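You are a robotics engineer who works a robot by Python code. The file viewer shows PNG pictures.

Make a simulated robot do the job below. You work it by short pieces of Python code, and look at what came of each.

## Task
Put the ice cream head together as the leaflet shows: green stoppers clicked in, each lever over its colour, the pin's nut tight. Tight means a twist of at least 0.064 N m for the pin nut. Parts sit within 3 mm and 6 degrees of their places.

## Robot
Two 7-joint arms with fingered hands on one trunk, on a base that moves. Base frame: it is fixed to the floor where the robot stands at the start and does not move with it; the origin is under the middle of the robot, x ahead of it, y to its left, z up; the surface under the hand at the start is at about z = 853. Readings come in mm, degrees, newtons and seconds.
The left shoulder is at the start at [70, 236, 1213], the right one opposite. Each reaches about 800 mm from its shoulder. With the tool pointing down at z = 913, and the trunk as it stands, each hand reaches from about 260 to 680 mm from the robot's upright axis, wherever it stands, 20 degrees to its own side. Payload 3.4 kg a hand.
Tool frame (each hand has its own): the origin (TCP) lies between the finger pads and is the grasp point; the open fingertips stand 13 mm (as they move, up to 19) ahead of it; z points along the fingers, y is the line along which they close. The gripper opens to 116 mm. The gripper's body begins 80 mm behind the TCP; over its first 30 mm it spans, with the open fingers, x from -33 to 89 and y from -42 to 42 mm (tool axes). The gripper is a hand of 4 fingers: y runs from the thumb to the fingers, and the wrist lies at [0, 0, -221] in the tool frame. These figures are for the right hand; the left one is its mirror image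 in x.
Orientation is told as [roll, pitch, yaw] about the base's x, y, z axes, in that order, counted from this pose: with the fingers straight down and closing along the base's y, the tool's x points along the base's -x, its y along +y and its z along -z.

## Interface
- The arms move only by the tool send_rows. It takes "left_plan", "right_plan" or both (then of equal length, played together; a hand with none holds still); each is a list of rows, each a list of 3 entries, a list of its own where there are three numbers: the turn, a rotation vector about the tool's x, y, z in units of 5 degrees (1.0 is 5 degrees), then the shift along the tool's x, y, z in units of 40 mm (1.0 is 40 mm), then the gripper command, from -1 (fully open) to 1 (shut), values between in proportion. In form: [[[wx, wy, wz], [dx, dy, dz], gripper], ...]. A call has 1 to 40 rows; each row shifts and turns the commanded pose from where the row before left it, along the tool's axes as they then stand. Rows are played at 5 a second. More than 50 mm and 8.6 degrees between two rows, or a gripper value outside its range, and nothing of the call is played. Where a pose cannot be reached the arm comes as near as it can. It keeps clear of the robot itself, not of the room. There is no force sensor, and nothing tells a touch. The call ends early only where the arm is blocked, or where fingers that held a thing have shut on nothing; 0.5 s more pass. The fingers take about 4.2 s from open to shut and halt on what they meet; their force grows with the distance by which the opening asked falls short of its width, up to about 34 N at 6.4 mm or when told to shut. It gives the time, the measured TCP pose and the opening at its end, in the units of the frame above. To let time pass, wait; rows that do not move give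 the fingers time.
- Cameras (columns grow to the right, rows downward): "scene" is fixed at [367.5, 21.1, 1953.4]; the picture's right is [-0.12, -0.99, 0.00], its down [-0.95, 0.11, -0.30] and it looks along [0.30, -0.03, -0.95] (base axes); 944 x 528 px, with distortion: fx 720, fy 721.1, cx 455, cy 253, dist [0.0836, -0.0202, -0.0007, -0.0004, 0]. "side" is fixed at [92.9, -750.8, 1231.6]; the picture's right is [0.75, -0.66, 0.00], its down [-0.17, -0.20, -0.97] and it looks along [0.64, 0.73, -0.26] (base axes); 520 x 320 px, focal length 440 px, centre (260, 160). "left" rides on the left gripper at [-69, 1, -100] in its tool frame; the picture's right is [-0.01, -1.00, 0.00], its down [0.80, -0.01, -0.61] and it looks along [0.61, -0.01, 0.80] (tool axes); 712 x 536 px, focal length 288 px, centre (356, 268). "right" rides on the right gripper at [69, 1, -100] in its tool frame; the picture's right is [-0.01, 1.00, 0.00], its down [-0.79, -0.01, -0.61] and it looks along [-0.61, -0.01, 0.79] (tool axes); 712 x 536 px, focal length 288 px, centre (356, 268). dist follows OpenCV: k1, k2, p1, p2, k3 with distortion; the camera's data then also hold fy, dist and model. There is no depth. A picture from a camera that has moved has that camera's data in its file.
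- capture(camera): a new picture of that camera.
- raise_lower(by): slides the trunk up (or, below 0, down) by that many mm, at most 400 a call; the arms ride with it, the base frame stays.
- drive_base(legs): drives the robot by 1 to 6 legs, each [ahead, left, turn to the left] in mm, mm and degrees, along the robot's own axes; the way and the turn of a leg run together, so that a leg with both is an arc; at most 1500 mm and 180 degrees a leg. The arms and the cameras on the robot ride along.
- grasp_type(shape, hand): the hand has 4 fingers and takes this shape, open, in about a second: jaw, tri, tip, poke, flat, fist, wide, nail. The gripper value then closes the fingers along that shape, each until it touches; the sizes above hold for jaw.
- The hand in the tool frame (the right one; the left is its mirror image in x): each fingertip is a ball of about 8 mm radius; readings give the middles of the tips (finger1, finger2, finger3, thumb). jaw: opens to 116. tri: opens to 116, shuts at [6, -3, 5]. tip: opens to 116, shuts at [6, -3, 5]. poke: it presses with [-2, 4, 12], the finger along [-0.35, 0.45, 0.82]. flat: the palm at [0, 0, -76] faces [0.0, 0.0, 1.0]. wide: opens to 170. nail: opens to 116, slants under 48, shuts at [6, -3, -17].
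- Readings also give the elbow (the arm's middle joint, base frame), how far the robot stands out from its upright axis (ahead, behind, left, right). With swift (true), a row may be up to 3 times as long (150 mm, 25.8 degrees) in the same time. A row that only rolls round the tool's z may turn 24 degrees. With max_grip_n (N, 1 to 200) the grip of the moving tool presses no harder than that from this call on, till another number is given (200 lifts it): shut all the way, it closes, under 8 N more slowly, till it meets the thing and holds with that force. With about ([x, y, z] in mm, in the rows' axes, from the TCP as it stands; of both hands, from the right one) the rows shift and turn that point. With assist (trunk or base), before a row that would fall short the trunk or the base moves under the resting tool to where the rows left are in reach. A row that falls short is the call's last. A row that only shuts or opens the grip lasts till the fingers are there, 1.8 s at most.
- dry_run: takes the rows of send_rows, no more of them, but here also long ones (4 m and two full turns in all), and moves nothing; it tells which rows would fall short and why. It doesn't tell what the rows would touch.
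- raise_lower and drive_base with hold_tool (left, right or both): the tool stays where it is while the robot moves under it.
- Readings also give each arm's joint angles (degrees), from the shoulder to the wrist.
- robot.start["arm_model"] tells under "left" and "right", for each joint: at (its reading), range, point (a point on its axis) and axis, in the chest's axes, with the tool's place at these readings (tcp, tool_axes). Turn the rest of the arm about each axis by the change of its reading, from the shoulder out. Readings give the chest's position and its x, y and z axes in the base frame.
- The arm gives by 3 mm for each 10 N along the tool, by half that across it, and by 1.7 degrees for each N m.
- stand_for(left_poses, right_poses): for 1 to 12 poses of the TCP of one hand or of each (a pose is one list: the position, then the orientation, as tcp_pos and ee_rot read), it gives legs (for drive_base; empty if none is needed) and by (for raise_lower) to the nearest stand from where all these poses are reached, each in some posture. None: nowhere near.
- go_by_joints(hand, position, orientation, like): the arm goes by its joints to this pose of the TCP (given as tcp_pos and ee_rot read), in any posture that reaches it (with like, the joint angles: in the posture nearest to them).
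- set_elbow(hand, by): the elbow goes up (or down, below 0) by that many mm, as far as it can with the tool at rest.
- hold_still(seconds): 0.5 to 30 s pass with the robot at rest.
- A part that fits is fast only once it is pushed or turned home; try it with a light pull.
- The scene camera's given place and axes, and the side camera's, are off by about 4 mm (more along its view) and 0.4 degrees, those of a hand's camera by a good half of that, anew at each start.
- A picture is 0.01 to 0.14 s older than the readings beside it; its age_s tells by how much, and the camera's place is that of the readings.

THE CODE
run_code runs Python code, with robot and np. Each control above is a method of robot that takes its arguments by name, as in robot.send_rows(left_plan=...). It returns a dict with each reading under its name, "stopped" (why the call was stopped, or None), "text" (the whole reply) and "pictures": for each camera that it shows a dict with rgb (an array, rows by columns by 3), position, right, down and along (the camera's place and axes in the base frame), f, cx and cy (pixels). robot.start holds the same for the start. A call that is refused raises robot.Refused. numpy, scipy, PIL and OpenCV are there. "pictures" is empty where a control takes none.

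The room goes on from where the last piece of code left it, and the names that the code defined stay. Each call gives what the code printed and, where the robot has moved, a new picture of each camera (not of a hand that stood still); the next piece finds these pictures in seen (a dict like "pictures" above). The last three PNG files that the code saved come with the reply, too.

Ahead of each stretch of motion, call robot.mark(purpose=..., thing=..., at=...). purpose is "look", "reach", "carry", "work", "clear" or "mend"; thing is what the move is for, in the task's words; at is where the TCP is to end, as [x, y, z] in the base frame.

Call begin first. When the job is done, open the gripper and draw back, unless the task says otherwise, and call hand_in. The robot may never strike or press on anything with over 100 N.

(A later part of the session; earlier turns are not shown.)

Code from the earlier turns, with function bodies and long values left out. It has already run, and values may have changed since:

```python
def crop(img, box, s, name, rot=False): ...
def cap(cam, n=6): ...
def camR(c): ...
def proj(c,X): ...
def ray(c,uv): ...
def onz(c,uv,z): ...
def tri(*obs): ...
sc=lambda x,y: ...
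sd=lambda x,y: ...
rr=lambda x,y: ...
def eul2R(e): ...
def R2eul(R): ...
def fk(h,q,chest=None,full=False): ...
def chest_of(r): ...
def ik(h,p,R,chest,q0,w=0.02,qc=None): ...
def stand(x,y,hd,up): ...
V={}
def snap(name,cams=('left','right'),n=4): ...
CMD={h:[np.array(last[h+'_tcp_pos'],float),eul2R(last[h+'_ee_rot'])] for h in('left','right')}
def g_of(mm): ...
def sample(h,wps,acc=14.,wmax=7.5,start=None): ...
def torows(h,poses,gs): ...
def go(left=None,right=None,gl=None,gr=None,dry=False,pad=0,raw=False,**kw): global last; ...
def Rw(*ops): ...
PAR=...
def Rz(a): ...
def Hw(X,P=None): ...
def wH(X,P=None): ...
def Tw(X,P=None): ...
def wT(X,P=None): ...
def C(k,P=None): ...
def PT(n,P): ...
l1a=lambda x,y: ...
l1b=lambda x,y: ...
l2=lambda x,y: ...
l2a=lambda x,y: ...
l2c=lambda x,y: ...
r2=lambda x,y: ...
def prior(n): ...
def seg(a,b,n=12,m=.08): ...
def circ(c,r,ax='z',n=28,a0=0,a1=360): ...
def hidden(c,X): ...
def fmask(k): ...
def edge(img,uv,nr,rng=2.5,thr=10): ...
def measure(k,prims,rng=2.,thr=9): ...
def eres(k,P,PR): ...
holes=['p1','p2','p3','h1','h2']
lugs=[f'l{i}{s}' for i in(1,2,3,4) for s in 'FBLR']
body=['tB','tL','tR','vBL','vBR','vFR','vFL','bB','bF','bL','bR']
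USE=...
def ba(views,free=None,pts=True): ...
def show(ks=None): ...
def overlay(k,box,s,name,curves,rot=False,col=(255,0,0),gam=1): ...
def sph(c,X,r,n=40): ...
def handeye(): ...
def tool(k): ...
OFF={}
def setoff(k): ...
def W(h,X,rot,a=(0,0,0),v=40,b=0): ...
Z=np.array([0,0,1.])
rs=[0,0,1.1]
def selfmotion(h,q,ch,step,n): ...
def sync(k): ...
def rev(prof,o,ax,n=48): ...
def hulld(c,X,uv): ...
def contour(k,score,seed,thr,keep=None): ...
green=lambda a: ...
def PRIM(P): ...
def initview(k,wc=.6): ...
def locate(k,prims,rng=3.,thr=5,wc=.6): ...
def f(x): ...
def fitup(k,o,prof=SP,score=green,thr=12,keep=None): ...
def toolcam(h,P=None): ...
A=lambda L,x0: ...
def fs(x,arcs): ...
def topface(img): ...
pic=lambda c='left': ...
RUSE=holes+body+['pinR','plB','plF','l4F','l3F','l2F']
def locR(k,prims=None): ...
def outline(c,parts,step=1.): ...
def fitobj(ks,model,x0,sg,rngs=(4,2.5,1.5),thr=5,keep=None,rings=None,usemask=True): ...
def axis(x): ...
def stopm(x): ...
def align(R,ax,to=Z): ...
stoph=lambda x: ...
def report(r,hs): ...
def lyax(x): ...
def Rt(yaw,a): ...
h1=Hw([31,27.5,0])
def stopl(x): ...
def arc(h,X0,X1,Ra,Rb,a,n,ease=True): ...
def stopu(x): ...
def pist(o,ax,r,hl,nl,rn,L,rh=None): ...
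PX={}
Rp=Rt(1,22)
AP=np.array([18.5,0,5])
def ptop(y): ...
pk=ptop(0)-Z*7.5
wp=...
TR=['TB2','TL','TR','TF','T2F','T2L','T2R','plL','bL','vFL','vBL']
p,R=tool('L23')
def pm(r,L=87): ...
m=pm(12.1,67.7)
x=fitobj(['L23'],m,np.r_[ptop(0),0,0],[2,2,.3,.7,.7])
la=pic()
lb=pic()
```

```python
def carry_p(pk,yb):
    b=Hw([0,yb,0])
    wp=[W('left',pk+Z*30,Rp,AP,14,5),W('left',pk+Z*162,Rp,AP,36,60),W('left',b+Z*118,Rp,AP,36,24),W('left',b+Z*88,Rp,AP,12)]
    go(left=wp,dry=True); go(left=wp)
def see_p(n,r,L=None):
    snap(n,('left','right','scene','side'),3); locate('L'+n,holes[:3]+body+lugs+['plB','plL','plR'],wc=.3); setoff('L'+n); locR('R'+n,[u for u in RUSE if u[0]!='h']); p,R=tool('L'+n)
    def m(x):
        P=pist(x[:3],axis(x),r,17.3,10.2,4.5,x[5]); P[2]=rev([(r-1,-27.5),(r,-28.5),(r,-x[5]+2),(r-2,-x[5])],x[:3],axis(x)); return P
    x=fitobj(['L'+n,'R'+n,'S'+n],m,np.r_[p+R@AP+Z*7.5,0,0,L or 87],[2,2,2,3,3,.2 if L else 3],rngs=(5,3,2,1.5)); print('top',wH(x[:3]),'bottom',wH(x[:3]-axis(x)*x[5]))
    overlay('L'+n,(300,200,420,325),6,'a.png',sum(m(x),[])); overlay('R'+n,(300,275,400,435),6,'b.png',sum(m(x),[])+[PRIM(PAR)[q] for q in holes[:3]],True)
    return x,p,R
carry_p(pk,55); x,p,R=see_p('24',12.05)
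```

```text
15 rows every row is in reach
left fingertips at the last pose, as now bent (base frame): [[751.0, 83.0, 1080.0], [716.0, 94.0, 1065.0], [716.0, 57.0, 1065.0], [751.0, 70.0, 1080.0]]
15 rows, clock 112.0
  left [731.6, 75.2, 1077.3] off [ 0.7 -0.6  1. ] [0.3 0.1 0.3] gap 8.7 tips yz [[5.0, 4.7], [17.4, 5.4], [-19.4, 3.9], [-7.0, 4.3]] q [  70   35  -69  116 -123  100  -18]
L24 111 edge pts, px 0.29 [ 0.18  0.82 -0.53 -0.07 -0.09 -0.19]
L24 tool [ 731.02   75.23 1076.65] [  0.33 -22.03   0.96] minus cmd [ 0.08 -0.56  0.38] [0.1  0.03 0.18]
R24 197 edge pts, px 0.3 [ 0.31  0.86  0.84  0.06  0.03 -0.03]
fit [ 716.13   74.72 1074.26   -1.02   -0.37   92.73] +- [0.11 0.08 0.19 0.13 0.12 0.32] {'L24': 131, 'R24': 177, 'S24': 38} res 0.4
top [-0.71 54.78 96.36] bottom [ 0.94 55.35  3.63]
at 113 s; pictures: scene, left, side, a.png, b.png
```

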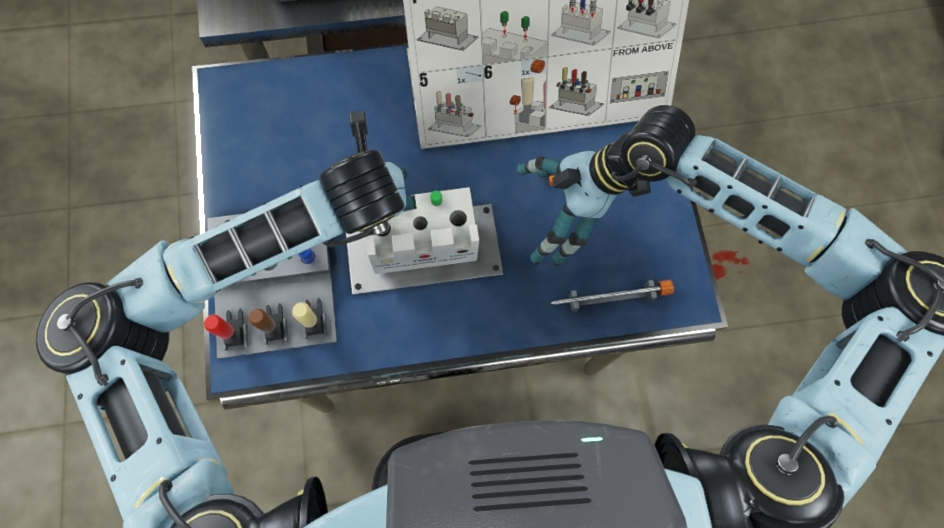

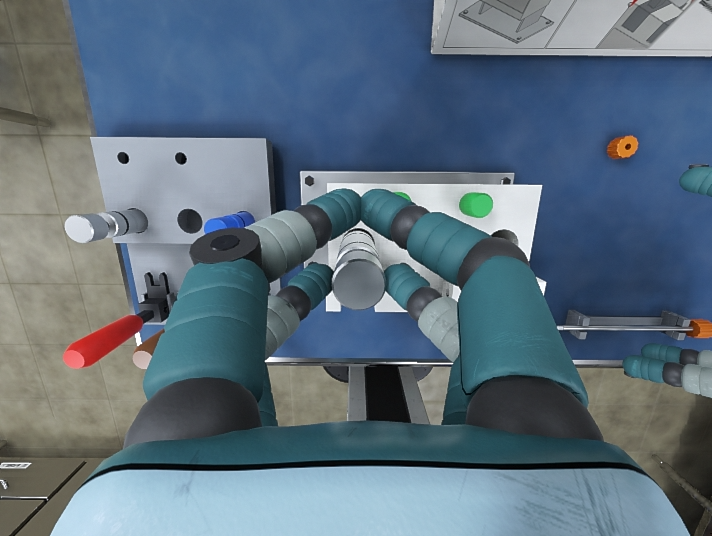

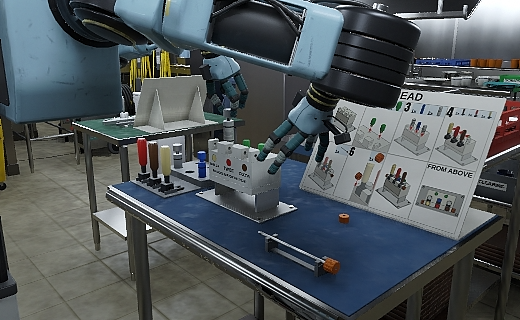

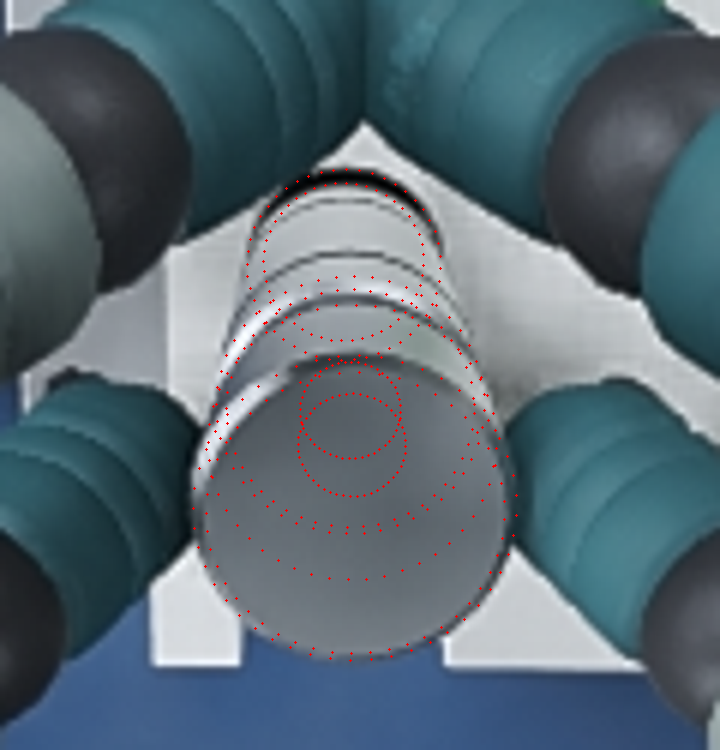

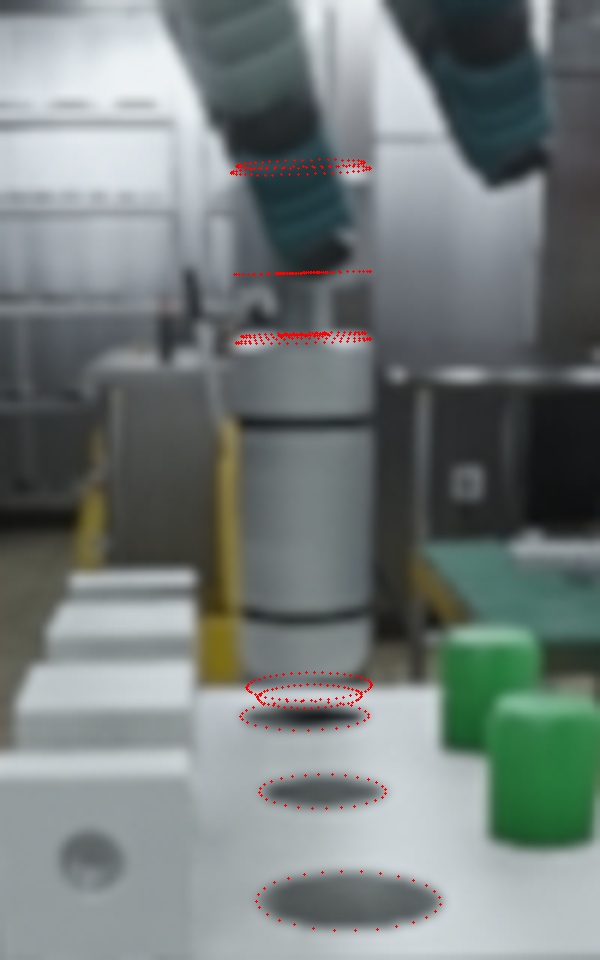

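```python
def fit_p(n,r,L=88.5):
    p,R=tool('L'+n)
    def m(x):
        P=pist(x[:3],axis(x),r,18,10,4.5,L); P[2]=rev([(r-1,-28),(r,-29),(r,-L+3),(r-2,-L)],x[:3],axis(x)); return P
    x=fitobj(['L'+n,'R'+n,'S'+n,'D'+n],m,np.r_[p+R@AP+Z*7.5,0,0],[2,2,2,3,3],rngs=(2.5,1.5,1.2),keep={'L'+n:lambda u:u[:,1]>243}); print('top',wH(x[:3]),'bottom',wH(x[:3]-axis(x)*L))
    overlay('L'+n,(300,200,420,325),6,'a.png',sum(m(x),[])); overlay('R'+n,(300,265,400,435),6,'b.png',sum(m(x),[])+[PRIM(PAR)[q] for q in holes[:3]],True)
    return x,p,R
x,p,R=fit_p('24',12.05)
def insert_p(x,p,R,yb,ztop=29):
    a=R.T@(x[:3]-p); Rn=align(R,axis(x)); b=Hw([0,yb,0])
    go(left=[W('left',b+Z*92,Rn,a,4,1),W('left',b+Z*80,Rn,a,3,0),W('left',b+Z*(ztop+5),Rn,a,8),W('left',b+Z*ztop,Rn,a,3)]); return a
if np.linalg.norm(wH(x[:3]-axis(x)*88.5)[:2]-[0,55])<1.2:
    a=insert_p(x,p,R,55)
    snap('25',('left','right'),3); locate('L25',body+lugs+['plB','plL','plR'],wc=.3); setoff('L25'); locR('R25',[u for u in RUSE if u[0]!='h' and u!='p1']); p,R=tool('L25'); print('top if no slip',wH(p+R@a))
    crop(np.hstack([V[k]['rgb'][200:330,300:410] for k in('L24','L25')]),(0,0,220,130),5,'a.png'); overlay('R25',(300,275,400,375),9,'b.png',sum(pist(Hw([0,55,28]),Z,12,18,10,4.5,29),[]),True)
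```

```text
fit [ 715.85   74.7  1073.38   -0.99   -0.77] +- [0.1  0.09 0.14 0.14 0.14] {'L24': 97, 'R24': 155, 'S24': 28, 'D24': 72} res 0.32
top [-1.   54.76 95.48] bottom [ 0.56 55.92  6.98]
14 rows, clock 117.7
  left [733.2, 76.0, 1011.4] off [ 1.2 -0.1  1.9] [ 0.3 -0.1  0.2] gap 8.7 tips yz [[5.0, 4.7], [17.4, 5.4], [-19.4, 3.9], [-7.0, 4.3]] q [  64   36  -74  114 -130   92  -18]
L25 132 edge pts, px 0.29 [ 0.11  0.03  0.49 -0.03 -0.06 -0.08]
L25 tool [ 733.11   75.69 1010.66] [ -0.45 -21.25   1.24] minus cmd [ 1.13 -0.38  1.14] [ 0.12 -0.19  0.16]
R25 168 edge pts, px 0.3 [ 0.28  0.98  0.85  0.03  0.02 -0.01]
top if no slip [ 1.06 55.16 29.7 ]
at 118 s; pictures: scene, left, side, a.png, b.png
```

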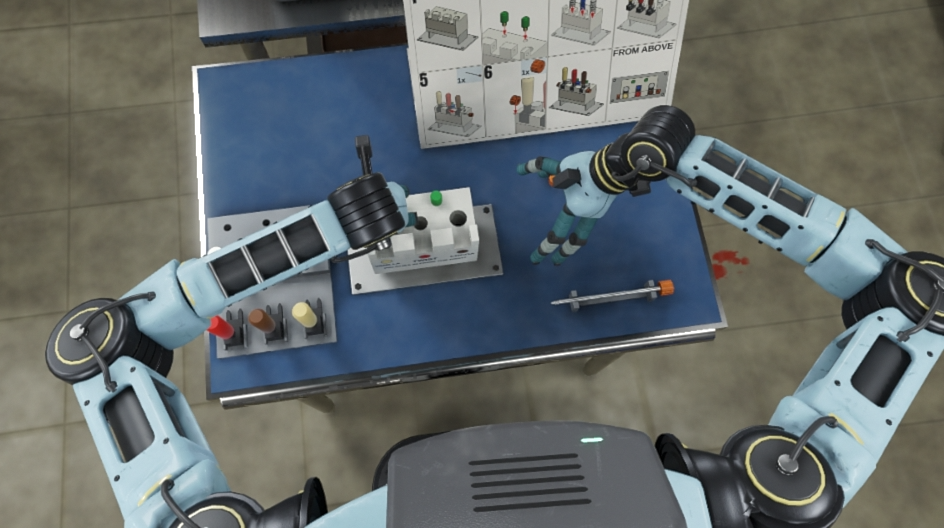

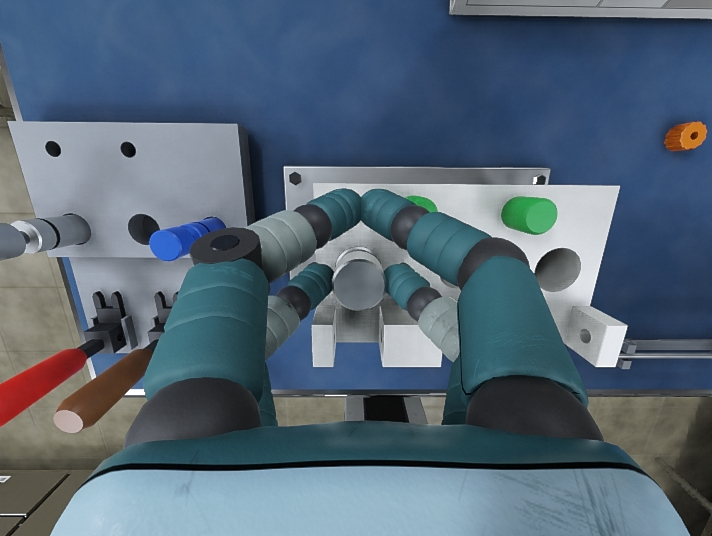

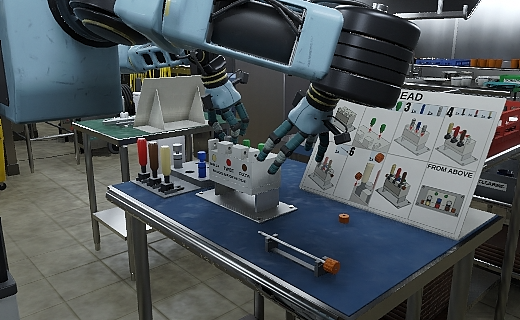

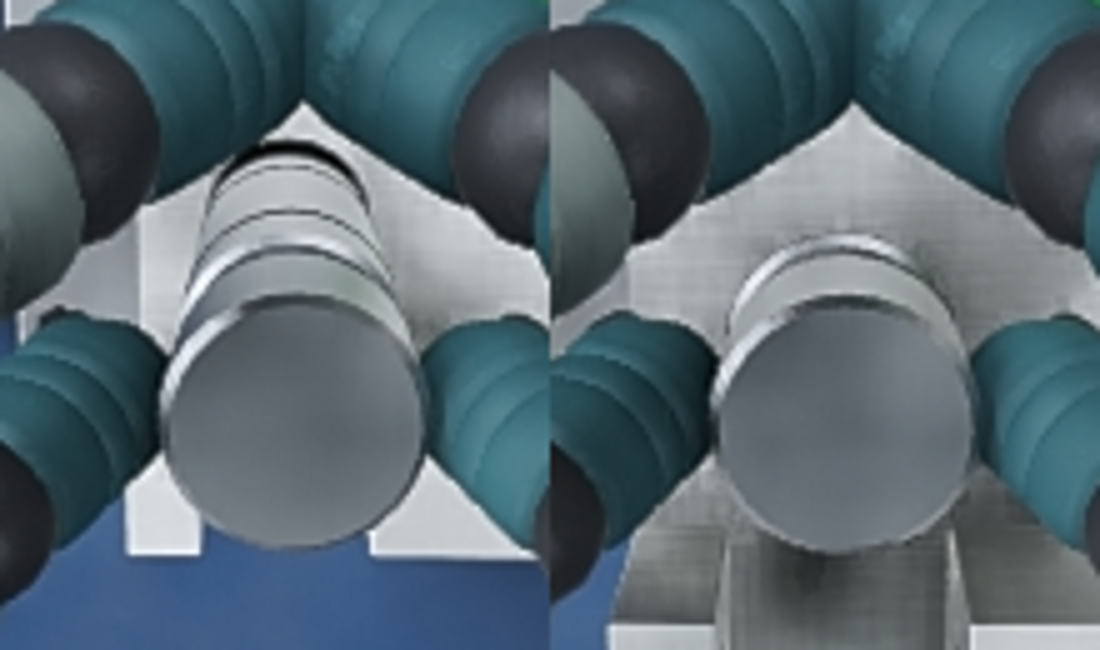

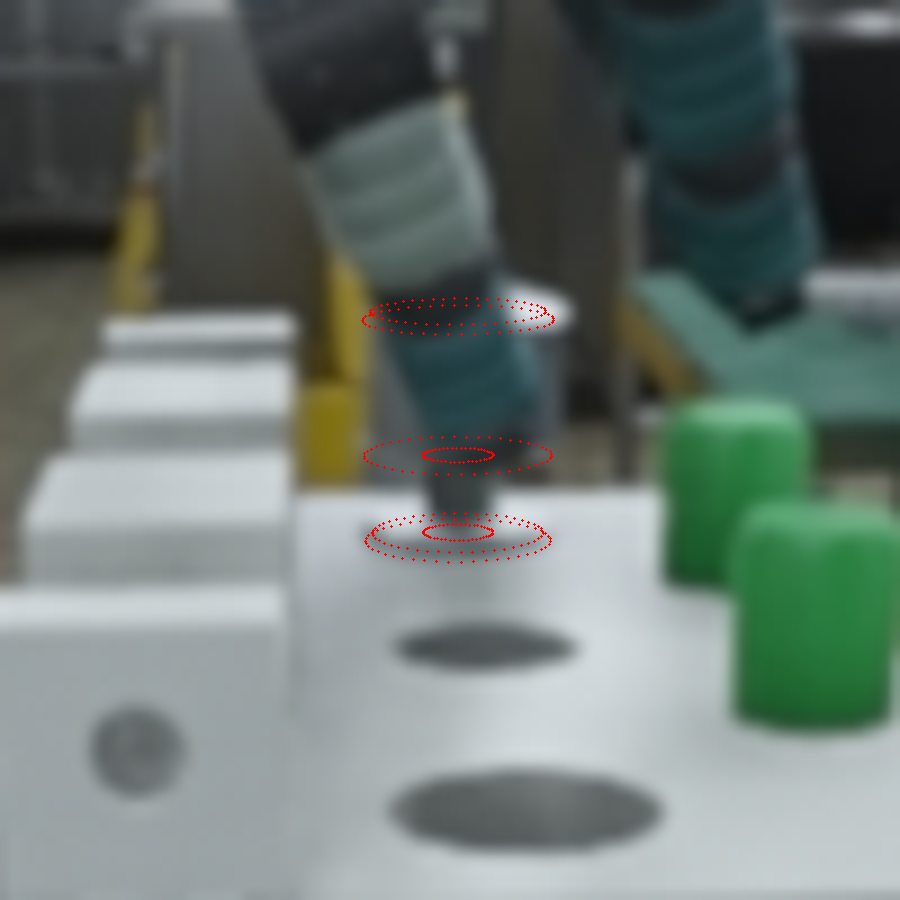

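```python
go(left=[(CMD['left'][0]+[-.5,0,-3.2],None,2)])
go(gl=32)
snap('26',('left','right'),2); locate('L26',body+lugs+['plB','plL','plR'],wc=.3); locR('R26',USE['R25'])
def seat(n,yb,r):
    m=lambda x:pist(x[:3],axis(x),r,18,10,4.5,29)[:1]
    x=fitobj(['L'+n,'R'+n],m,np.r_[Hw([0,yb,28]),0,0],[.3,.3,2,.2,.2],rngs=(2.5,1.5)); print('seated top',wH(x[:3])); return wH(x[:3])[2]
zt=seat('26',55,12)
overlay('R26',(300,275,400,375),7,'b.png',sum(pist(Hw([0,55,28]),Z,12,18,10,4.5,29),[]),True)
def reach_p(frm,y,r,n,name):
    global pk
    pk=ptop(y)-Z*7.5; OFF['left']=(np.array([1.1,-.5,1.1]),np.eye(3))
    robot.mark(purpose="reach", thing=name, at=W('left',pk,Rp,AP)[0].tolist())
    wp=[W('left',frm+Z*62,Rp,AP,25,18),W('left',pk+Z*92+[0,-10,0],Rp,AP,40,45),W('left',pk+Z*22,Rp,AP,40,10),W('left',pk,Rp,AP,9)]
    go(left=wp,dry=True); go(left=wp,gl=2*r+12)
    snap(n,('left',),3); locate('L'+n,TR,wc=.6); setoff('L'+n); p,R=tool('L'+n)
    m=lambda x:pist(x[:3],axis(x),r,18,10,4.5,30)
    x=fitobj(['L'+n],m,np.r_[ptop(y),0,0],[2,2,.3,.2,.2]); d=R.T@(x[:3]-Z*7.5-p)-AP; print('off in tool',d,wT(x[:3]))
    overlay('L'+n,(290,200,430,330),5,'a.png',sum(m(x),[])); return R@d
if zt<29.2: d=reach_p(Hw([0,55,0]),-60,10,'27','blue piston')
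```

```text
2 rows, clock 120.7
  left [732.9, 77.6, 1006.3] off [ 1.4  1.5 -0. ] [ 0.3 -0.1  0.2] gap 8.7 tips yz [[5.0, 4.7], [17.4, 5.4], [-19.4, 3.9], [-7.0, 4.3]] q [  63   37  -74  114 -130   91  -18]
1 rows, clock 121.7
  left [733.0, 77.4, 1006.3] off [ 1.5  1.3 -0. ] [ 0.3 -0.1  0.2] gap 31.2 tips yz [[23.7, 5.1], [24.7, 4.2], [-23.7, 5.0], [-24.1, 4.6]] q [  63   37  -74  114 -130   91  -18]
L26 126 edge pts, px 0.3 [ 0.72  0.58  0.13 -0.12  0.02  0.  ]
R26 168 edge pts, px 0.29 [ 0.27  0.97  0.96  0.04  0.03 -0.02]
fit [ 717.52   74.83 1006.72   -0.19    0.05] +- [0.1  0.05 0.22 0.19 0.18] {'L26': 164, 'R26': 43} res 0.22
seated top [ 0.67 54.87 28.82]
12 rows every row is in reach
left fingertips at the last pose, as now bent (base frame): [[754.0, 226.0, 950.0], [718.0, 225.0, 936.0], [719.0, 177.0, 936.0], [754.0, 178.0, 950.0]]
12 rows, clock 124.5
  left [734.7, 201.6, 947.8] off [0.9 0.8 0.9] [0.1 0.3 0.2] gap 31.3 tips yz [[23.7, 5.1], [24.7, 4.2], [-23.7, 5.0], [-24.1, 4.6]] q [  54   58  -73  116 -132   74  -30]
L27 114 edge pts, px 0.16 [ 0.38  1.6  -0.3  -0.07  0.04  0.01]
L27 tool [734.52 201.27 947.95] [ -0.01 -21.83   1.05] minus cmd [0.69 0.49 1.06] [-0.01  0.17  0.05]
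fit [719.18 200.28 944.31  -0.23  -0.02] +- [0.13 0.06 0.27 0.18 0.18] {'L27': 129} res 0.35
off in tool [-0.11 -0.7  -0.37] [ -0.46 -59.72  68.09]
at 125 s; pictures: scene, left, side, b.png, a.png
```

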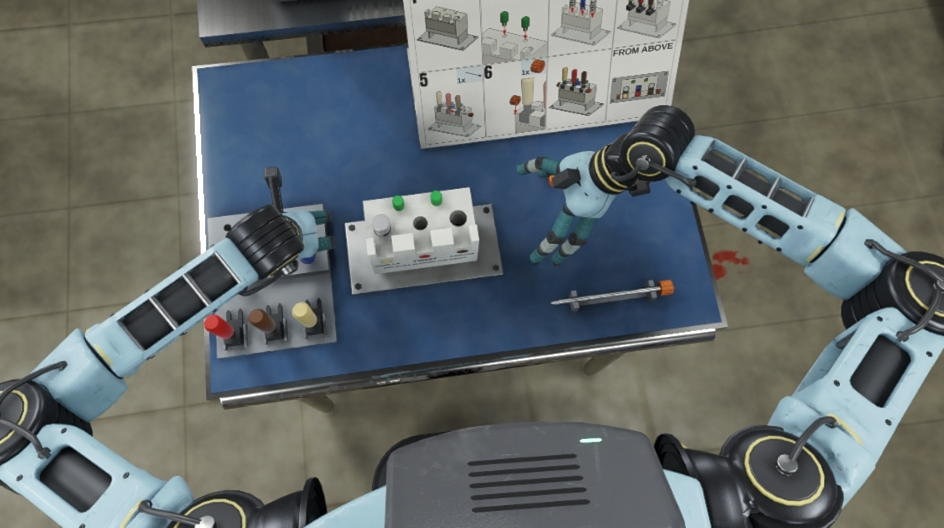

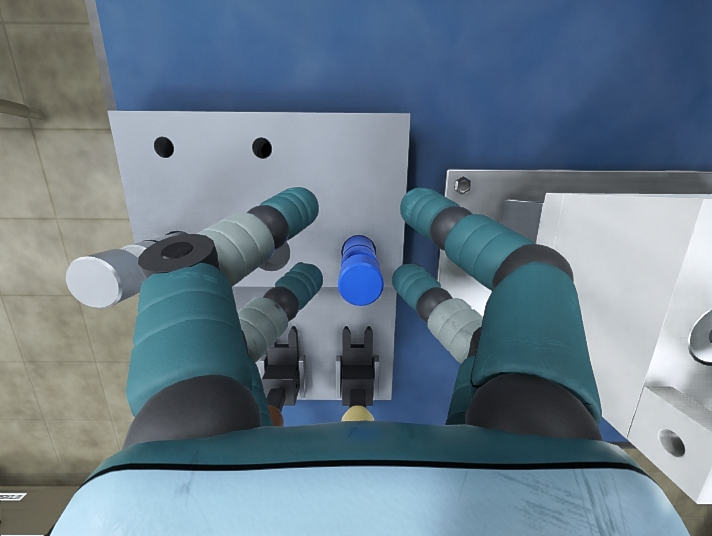

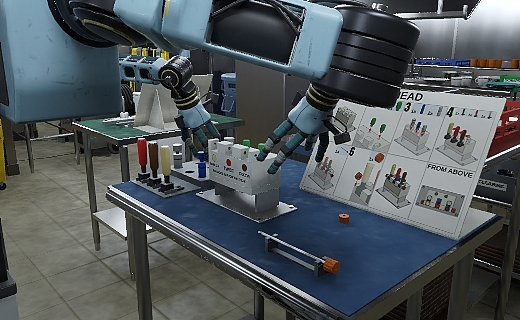

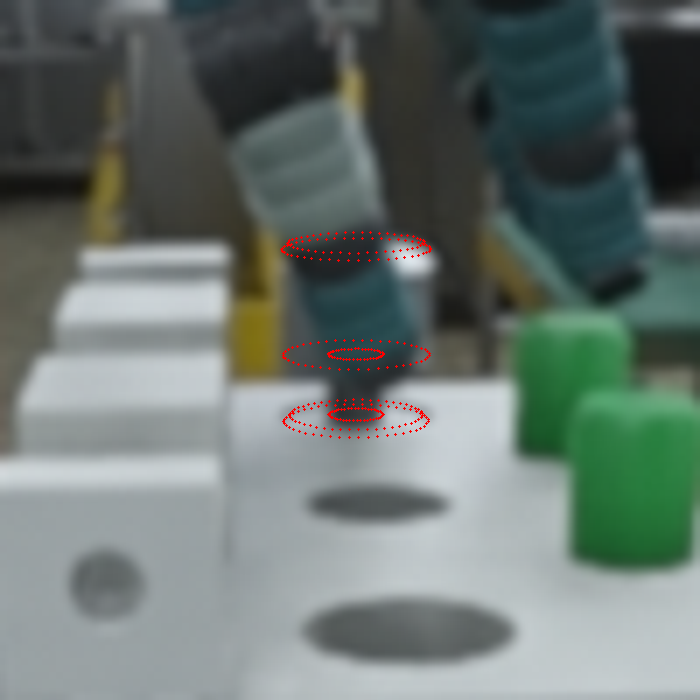

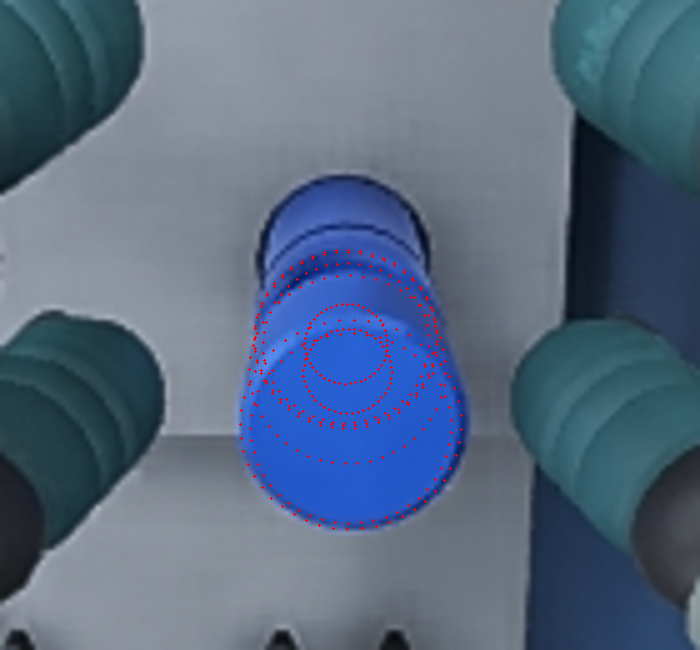

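```python
snap('27',('right','side','scene'),3); locR('R27',USE['R25'])
m=lambda x:pist(x[:3],Z,12,x[3],10,x[4],29)[:1]+[rev([(x[4],-x[3]),(x[4],-26)],x[:3],Z)]
x=fitobj(['R27','D27','S27'],m,np.r_[Hw([0,55,27]),17,4.5],[.3,.3,2,2,1],rngs=(2.5,1.5)); print(wH(x[:3]))
overlay('R27',(315,305,385,360),14,'b.png',sum(m(x),[])+[PRIM(PAR)['p1']],True); crop(V['R27']['rgb'],(315,305,385,360),14,'c.png',True); crop(np.hstack([V['L27']['rgb'][280:400,632:712],V['L26']['rgb'][210:330,320:400]]),(0,0,160,120),7,'a.png')
```

```text
R27 168 edge pts, px 0.3 [ 0.16  0.91  0.98  0.02  0.02 -0.01]
fit [ 716.58   75.02 1004.19   19.36    4.77] +- [0.14 0.21 0.21 0.68 0.28] {'R27': 51, 'D27': 29, 'S27': 50} res 0.28
[-0.26 55.07 26.29]
at 125 s; pictures: b.png, c.png, a.png
```

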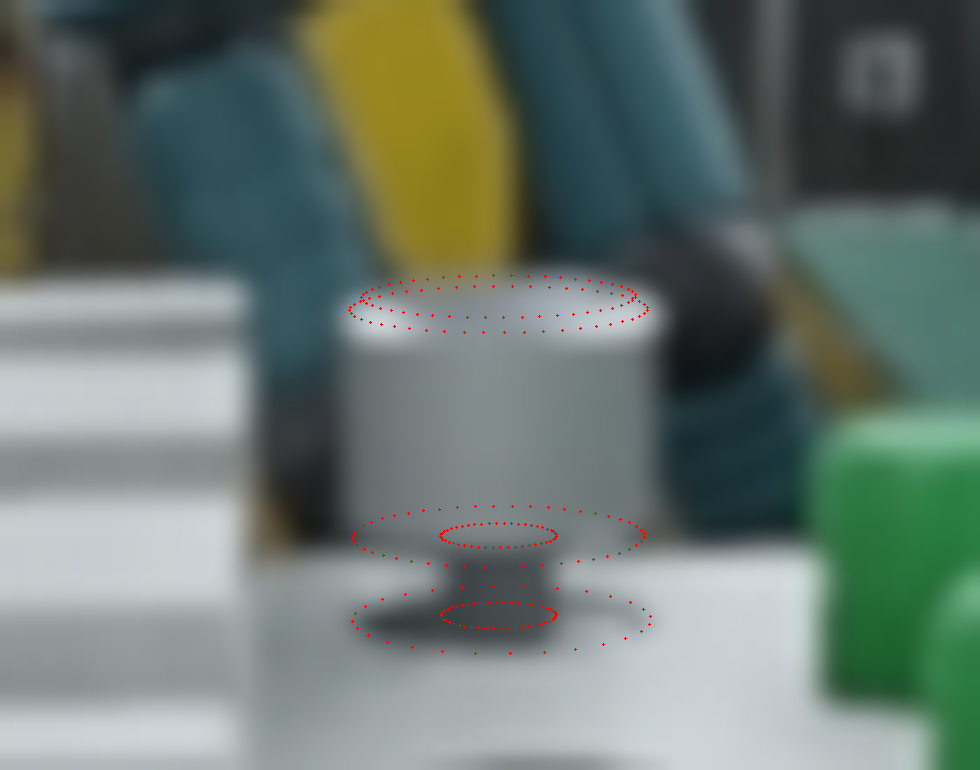

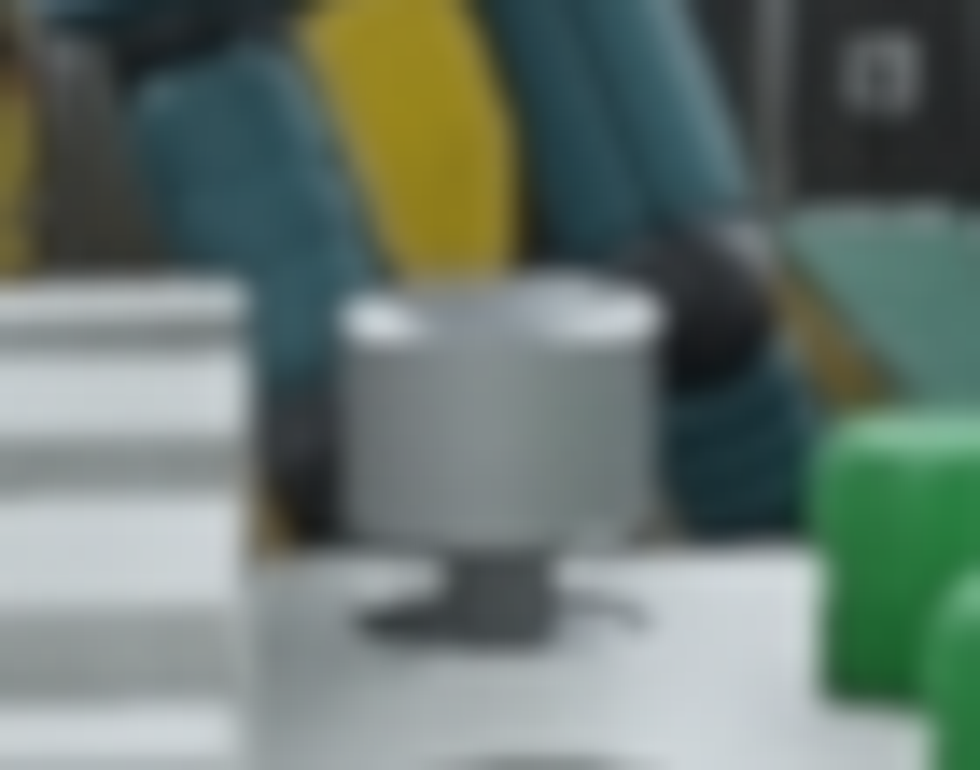

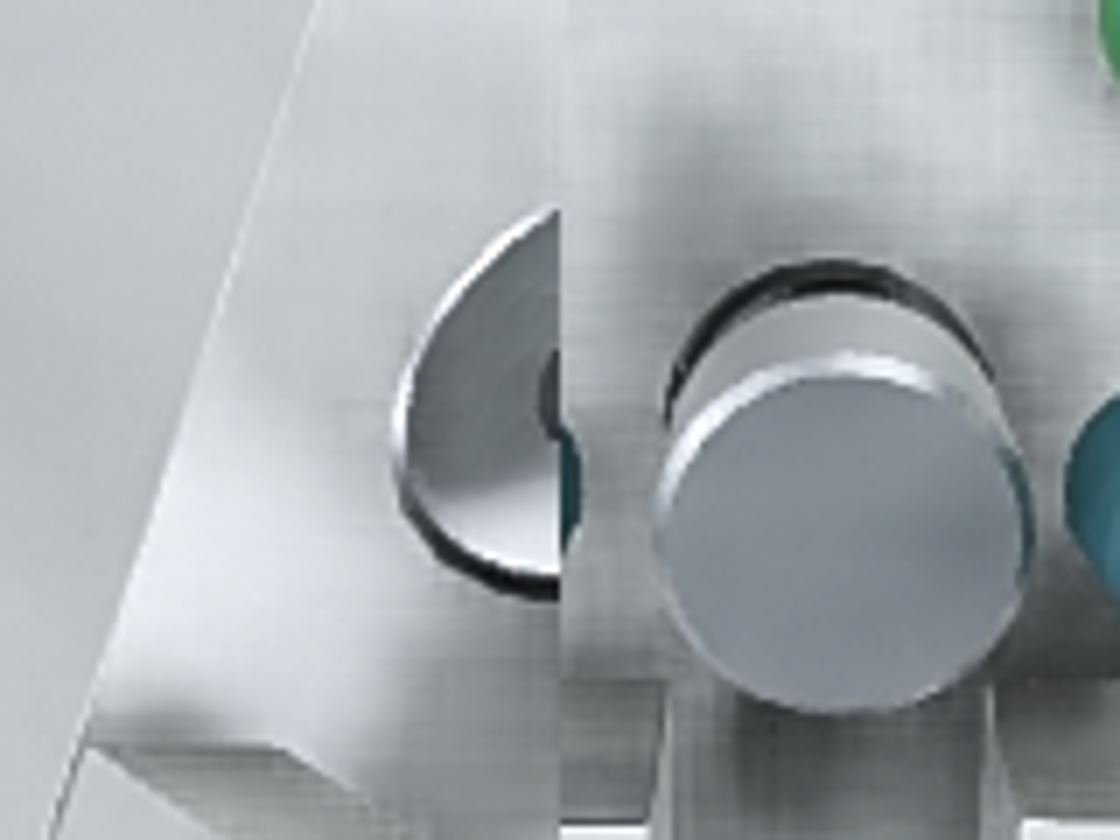

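```python
def carry_p(pk,yb,name):
    b=Hw([0,yb,0]); OFF['left']=(np.array([.3,-.5,.5]),np.eye(3)); p0=CMD['left'][0]
    robot.mark(purpose="carry", thing=name, at=W('left',b+Z*19,Rp,AP)[0].tolist())
    wp=[(p0+Z*26,None,9,4),W('left',pk+Z*166,Rp,AP,36,60),W('left',b+Z*124,Rp,AP,36,24),W('left',b+Z*88,Rp,AP,12)]
    go(left=wp,dry=True); go(left=wp)
def look_p(n,r,rp):
    snap(n,('left','right','scene','side'),3); locate('L'+n,body+lugs+['plB','plL','plR','TB2','TR'],wc=.3); setoff('L'+n); locR('R'+n,rp); return fit_p(n,r,87)
RB=[u for u in RUSE if u not in holes]
go(left=[(CMD['left'][0]+d*.7,None,5)],gl=0,max_grip_n=5,pad=6)
carry_p(pk,0,'blue piston'); x,p,R=look_p('28',10.05,RB+['p3'])
```

```text
7 rows, clock 127.3
  left [734.8, 201.6, 947.9] off [1.  1.3 0.7] [0.1 0.3 0.2] gap 2.4 tips yz [[8.2, 4.2], [16.1, 5.1], [-17.6, 4.9], [-4.2, 4.6]] q [  54   58  -73  116 -132   74  -30]
17 rows every row is in reach
left fingertips at the last pose, as now bent (base frame): [[753.0, 30.0, 1080.0], [718.0, 37.0, 1066.0], [718.0, 4.0, 1066.0], [753.0, 18.0, 1080.0]]
17 rows, clock 131.2
  left [733.5, 20.7, 1077.7] off [ 0.7 -0.   0.7] [-0.   0.1  0.1] gap 4.7 tips yz [[7.9, 4.4], [16.1, 5.1], [-17.6, 4.9], [-4.5, 4.3]] q [  74   25  -73  109 -123  100  -13]
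L28 140 edge pts, px 0.29 [ 0.67  0.68  0.15 -0.01 -0.07  0.04]
L28 tool [ 733.65   20.62 1078.1 ] [  0.01 -21.77   1.1 ] minus cmd [ 0.88 -0.11  1.13] [0.01 0.23 0.11]
R28 137 edge pts, px 0.29 [ 0.33  1.1   1.01 -0.02  0.02 -0.01]
fit [ 718.34   20.19 1075.24   -0.47   -1.2 ] +- [0.08 0.08 0.13 0.11 0.13] {'L28': 107, 'R28': 207, 'S28': 24, 'D28': 80} res 0.31
top [ 0.56  0.22 97.34] bottom [ 1.31  2.04 10.34]
at 131 s; pictures: scene, left, side, a.png, b.png
```

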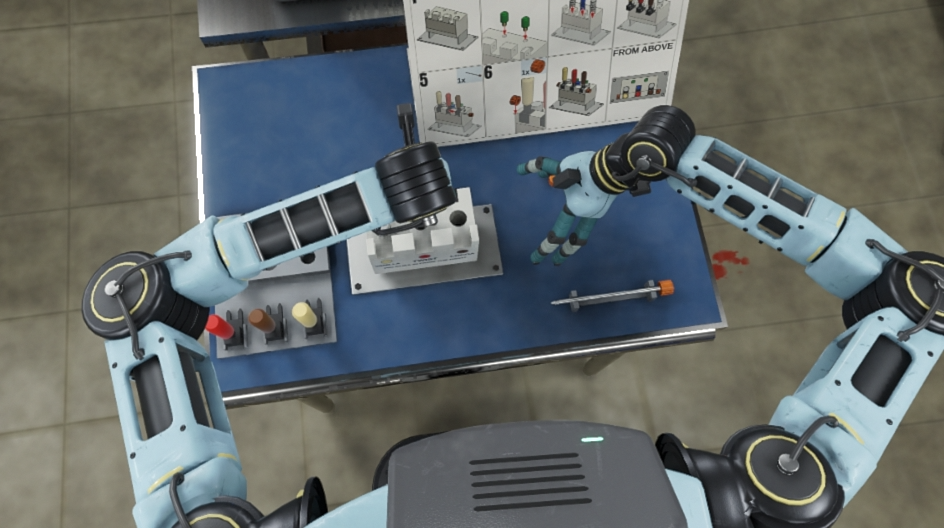

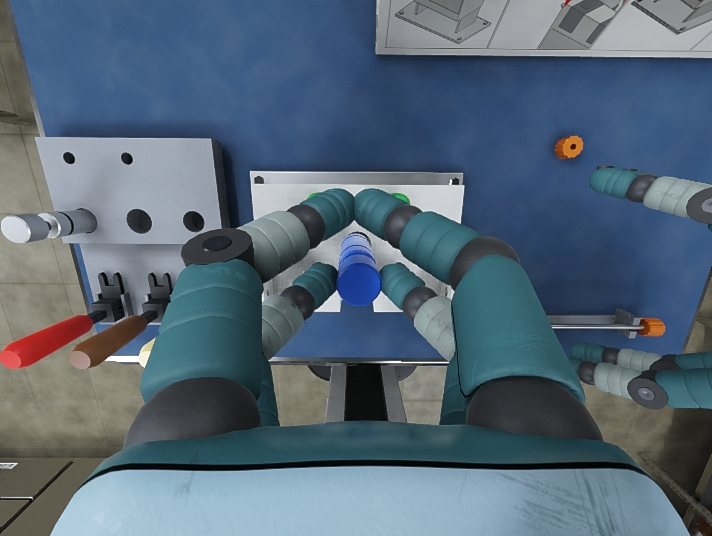

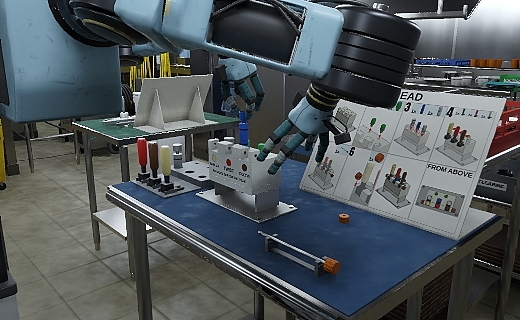

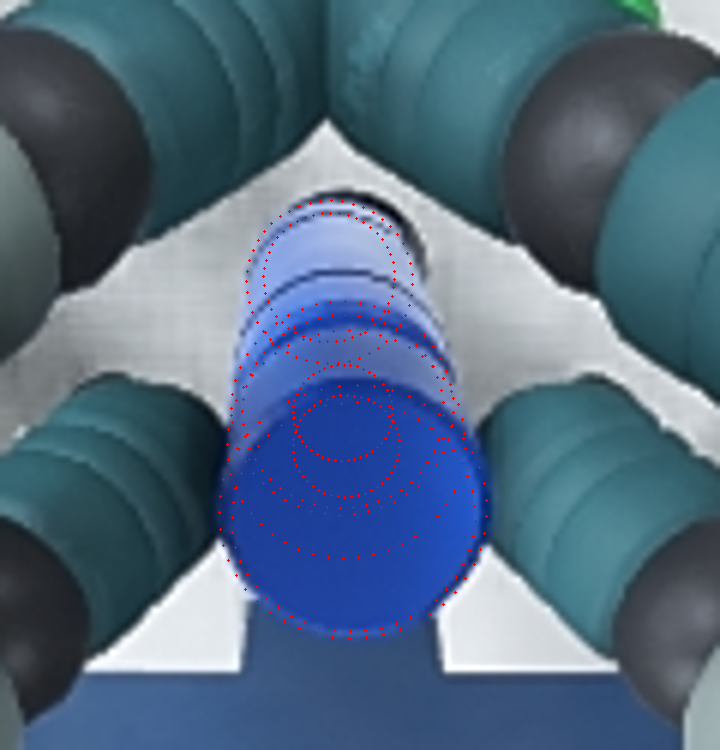

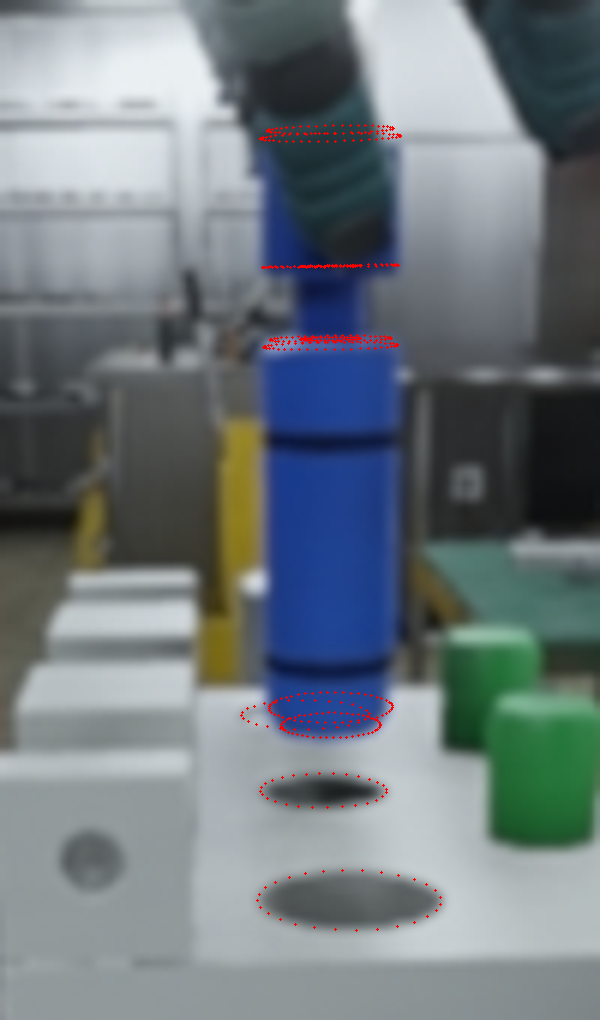

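```python
def insert_p(x,p,R,yb,ztop=25):
    a=R.T@(x[:3]-p); Rn=align(R,axis(x)); b=Hw([0,yb,0])
    go(left=[W('left',b+Z*91.5,Rn,a,4,1),W('left',b+Z*80,Rn,a,3,0),W('left',b+Z*(ztop+5)-[.6,0,0],Rn,a,9),W('left',b+Z*ztop-[.6,0,0],Rn,a,3)]); return a
a=insert_p(x,p,R,0)
snap('29',('left','right'),3); locate('L29',body+lugs+['plB','plL','plR'],wc=.3); setoff('L29'); locR('R29',RB+['p3']); p,R=tool('L29'); print('top if no slip',wH(p+R@a))
crop(np.hstack([V[k]['rgb'][200:330,300:410] for k in('L28','L29')]),(0,0,220,130),4,'a.png'); overlay('R29',(300,275,400,375),8,'b.png',sum(pist(Hw([0,0,26.3]),Z,10,18,10,4.5,29)[:1],[]),True)
```

```text
14 rows, clock 134.4
  left [733.0, 21.3, 1006.2] off [1.4 0.7 1.7] [ 0.2 -0.1  0.1] gap 4.4 tips yz [[7.9, 4.4], [16.1, 5.1], [-17.6, 4.9], [-4.5, 4.3]] q [  68   27  -79  108 -130   91  -12]
L29 76 edge pts, px 0.29 [ 0.1   0.87  0.31 -0.11 -0.04 -0.04]
L29 tool [ 732.49   20.73 1007.38] [ -1.07 -21.64   1.41] minus cmd [0.85 0.18 2.89] [ 0.2  -0.13  0.02]
R29 136 edge pts, px 0.28 [ 0.24  1.01  0.83 -0.    0.02 -0.02]
top if no slip [-0.61  0.34 26.66]
at 134 s; pictures: scene, left, side, a.png, b.png
```

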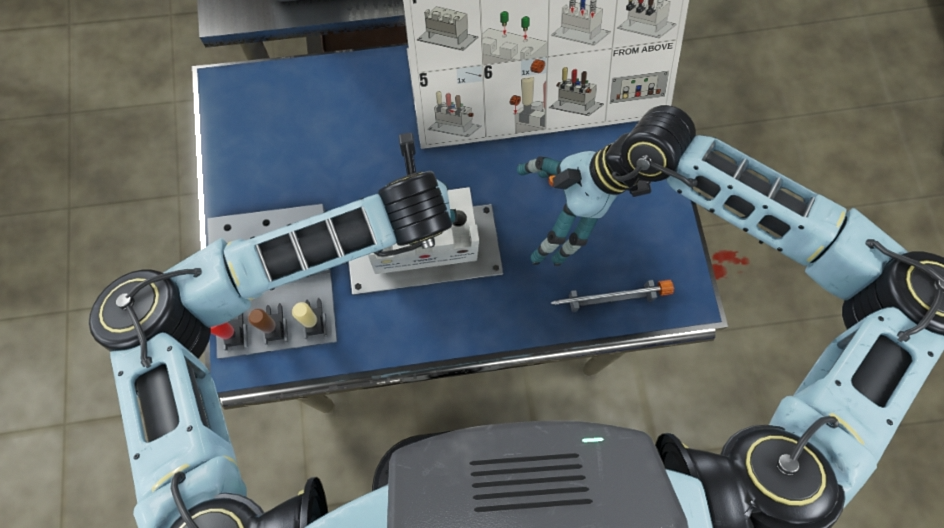

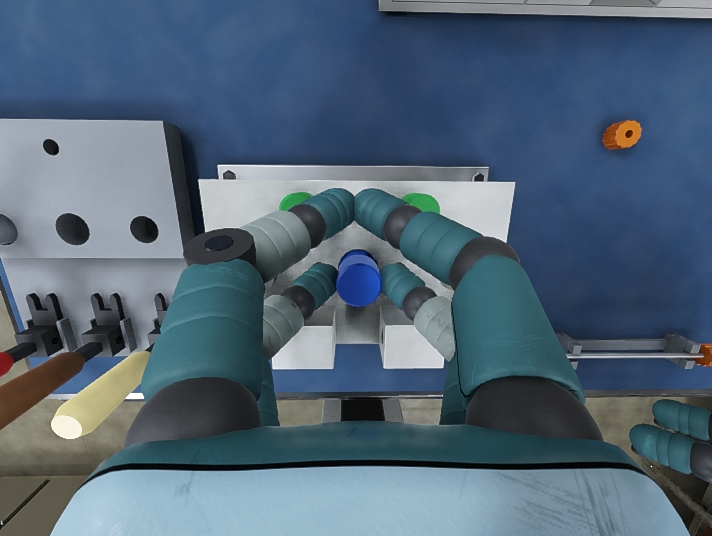

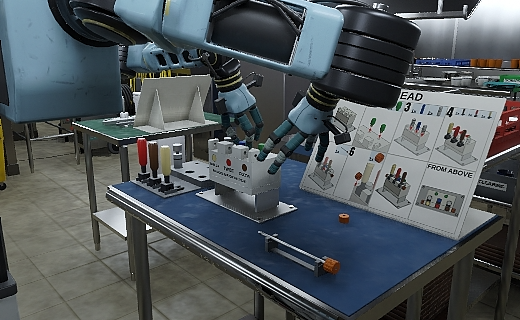

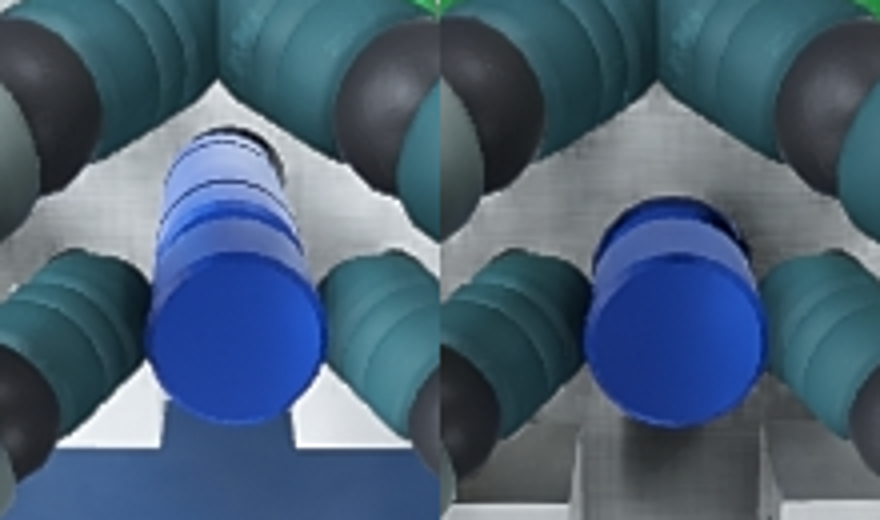

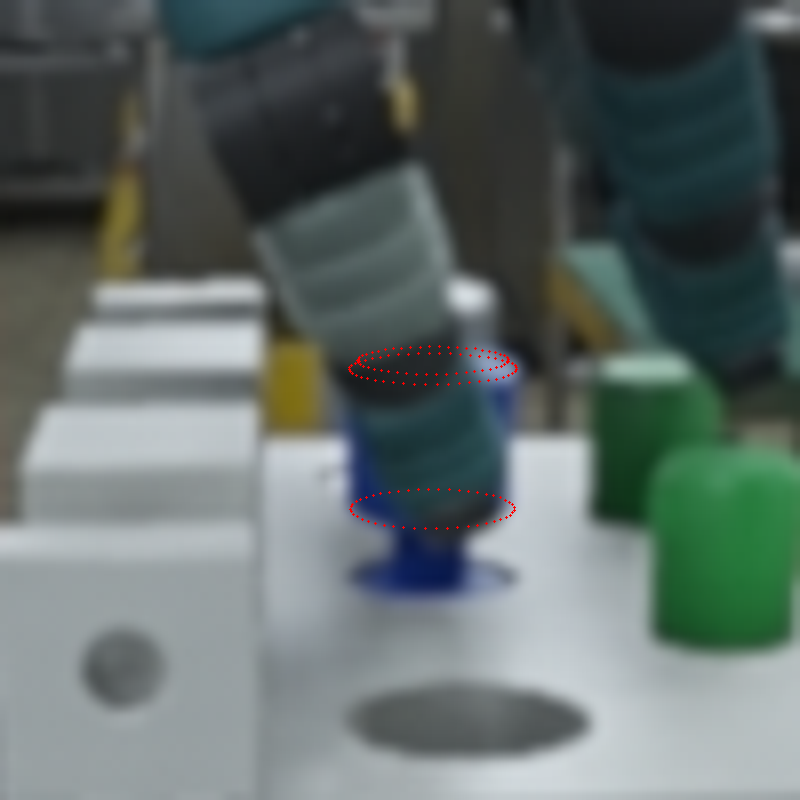

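```python
robot.mark(purpose="clear", thing="blue piston", at=W('left',Hw([0,0,62]),Rp,AP)[0].tolist())
go(gl=28)
TR=['TB2','TL','TR','TF','T2F','T2L','T2R','plL','bL','vBL']
d=reach_p(Hw([0,0,0]),60,12,'30','second steel piston')
```

```text
1 rows, clock 135.6
  left [732.4, 20.7, 1006.7] off [0.8 0.1 2.2] [0.4 0.  0.2] gap 28.8 tips yz [[23.5, 5.1], [22.1, 3.4], [-22.5, 4.8], [-22.8, 4.4]] q [  67   27  -79  108 -130   91  -12]
16 rows every row is in reach
left fingertips at the last pose, as now bent (base frame): [[751.0, 345.0, 950.0], [716.0, 343.0, 937.0], [717.0, 299.0, 936.0], [752.0, 299.0, 950.0]]
16 rows, clock 139.9
  left [731.8, 322.2, 946.5] off [ 0.1  1.4 -0.4] [-0.1  0.2  0.1] gap 35.6 tips yz [[25.5, 4.9], [26.3, 4.5], [-25.4, 5.5], [-27.0, 4.7]] q [  53   76  -73  113 -121   60  -46]
L30 103 edge pts, px 0.15 [ 0.2  -0.15 -0.38  0.02 -0.08  0.04]
L30 tool [732.45 321.23 947.09] [ -0.1  -21.75   1.06] minus cmd [0.74 0.47 0.21] [-0.1   0.25  0.03]
fit [717.59 320.26 943.76   0.01   0.08] +- [0.12 0.06 0.24 0.17 0.17] {'L30': 144} res 0.22
off in tool [-0.67 -0.69 -0.45] [ 0.07 60.26 67.54]
at 140 s; pictures: scene, left, side, a.png
```

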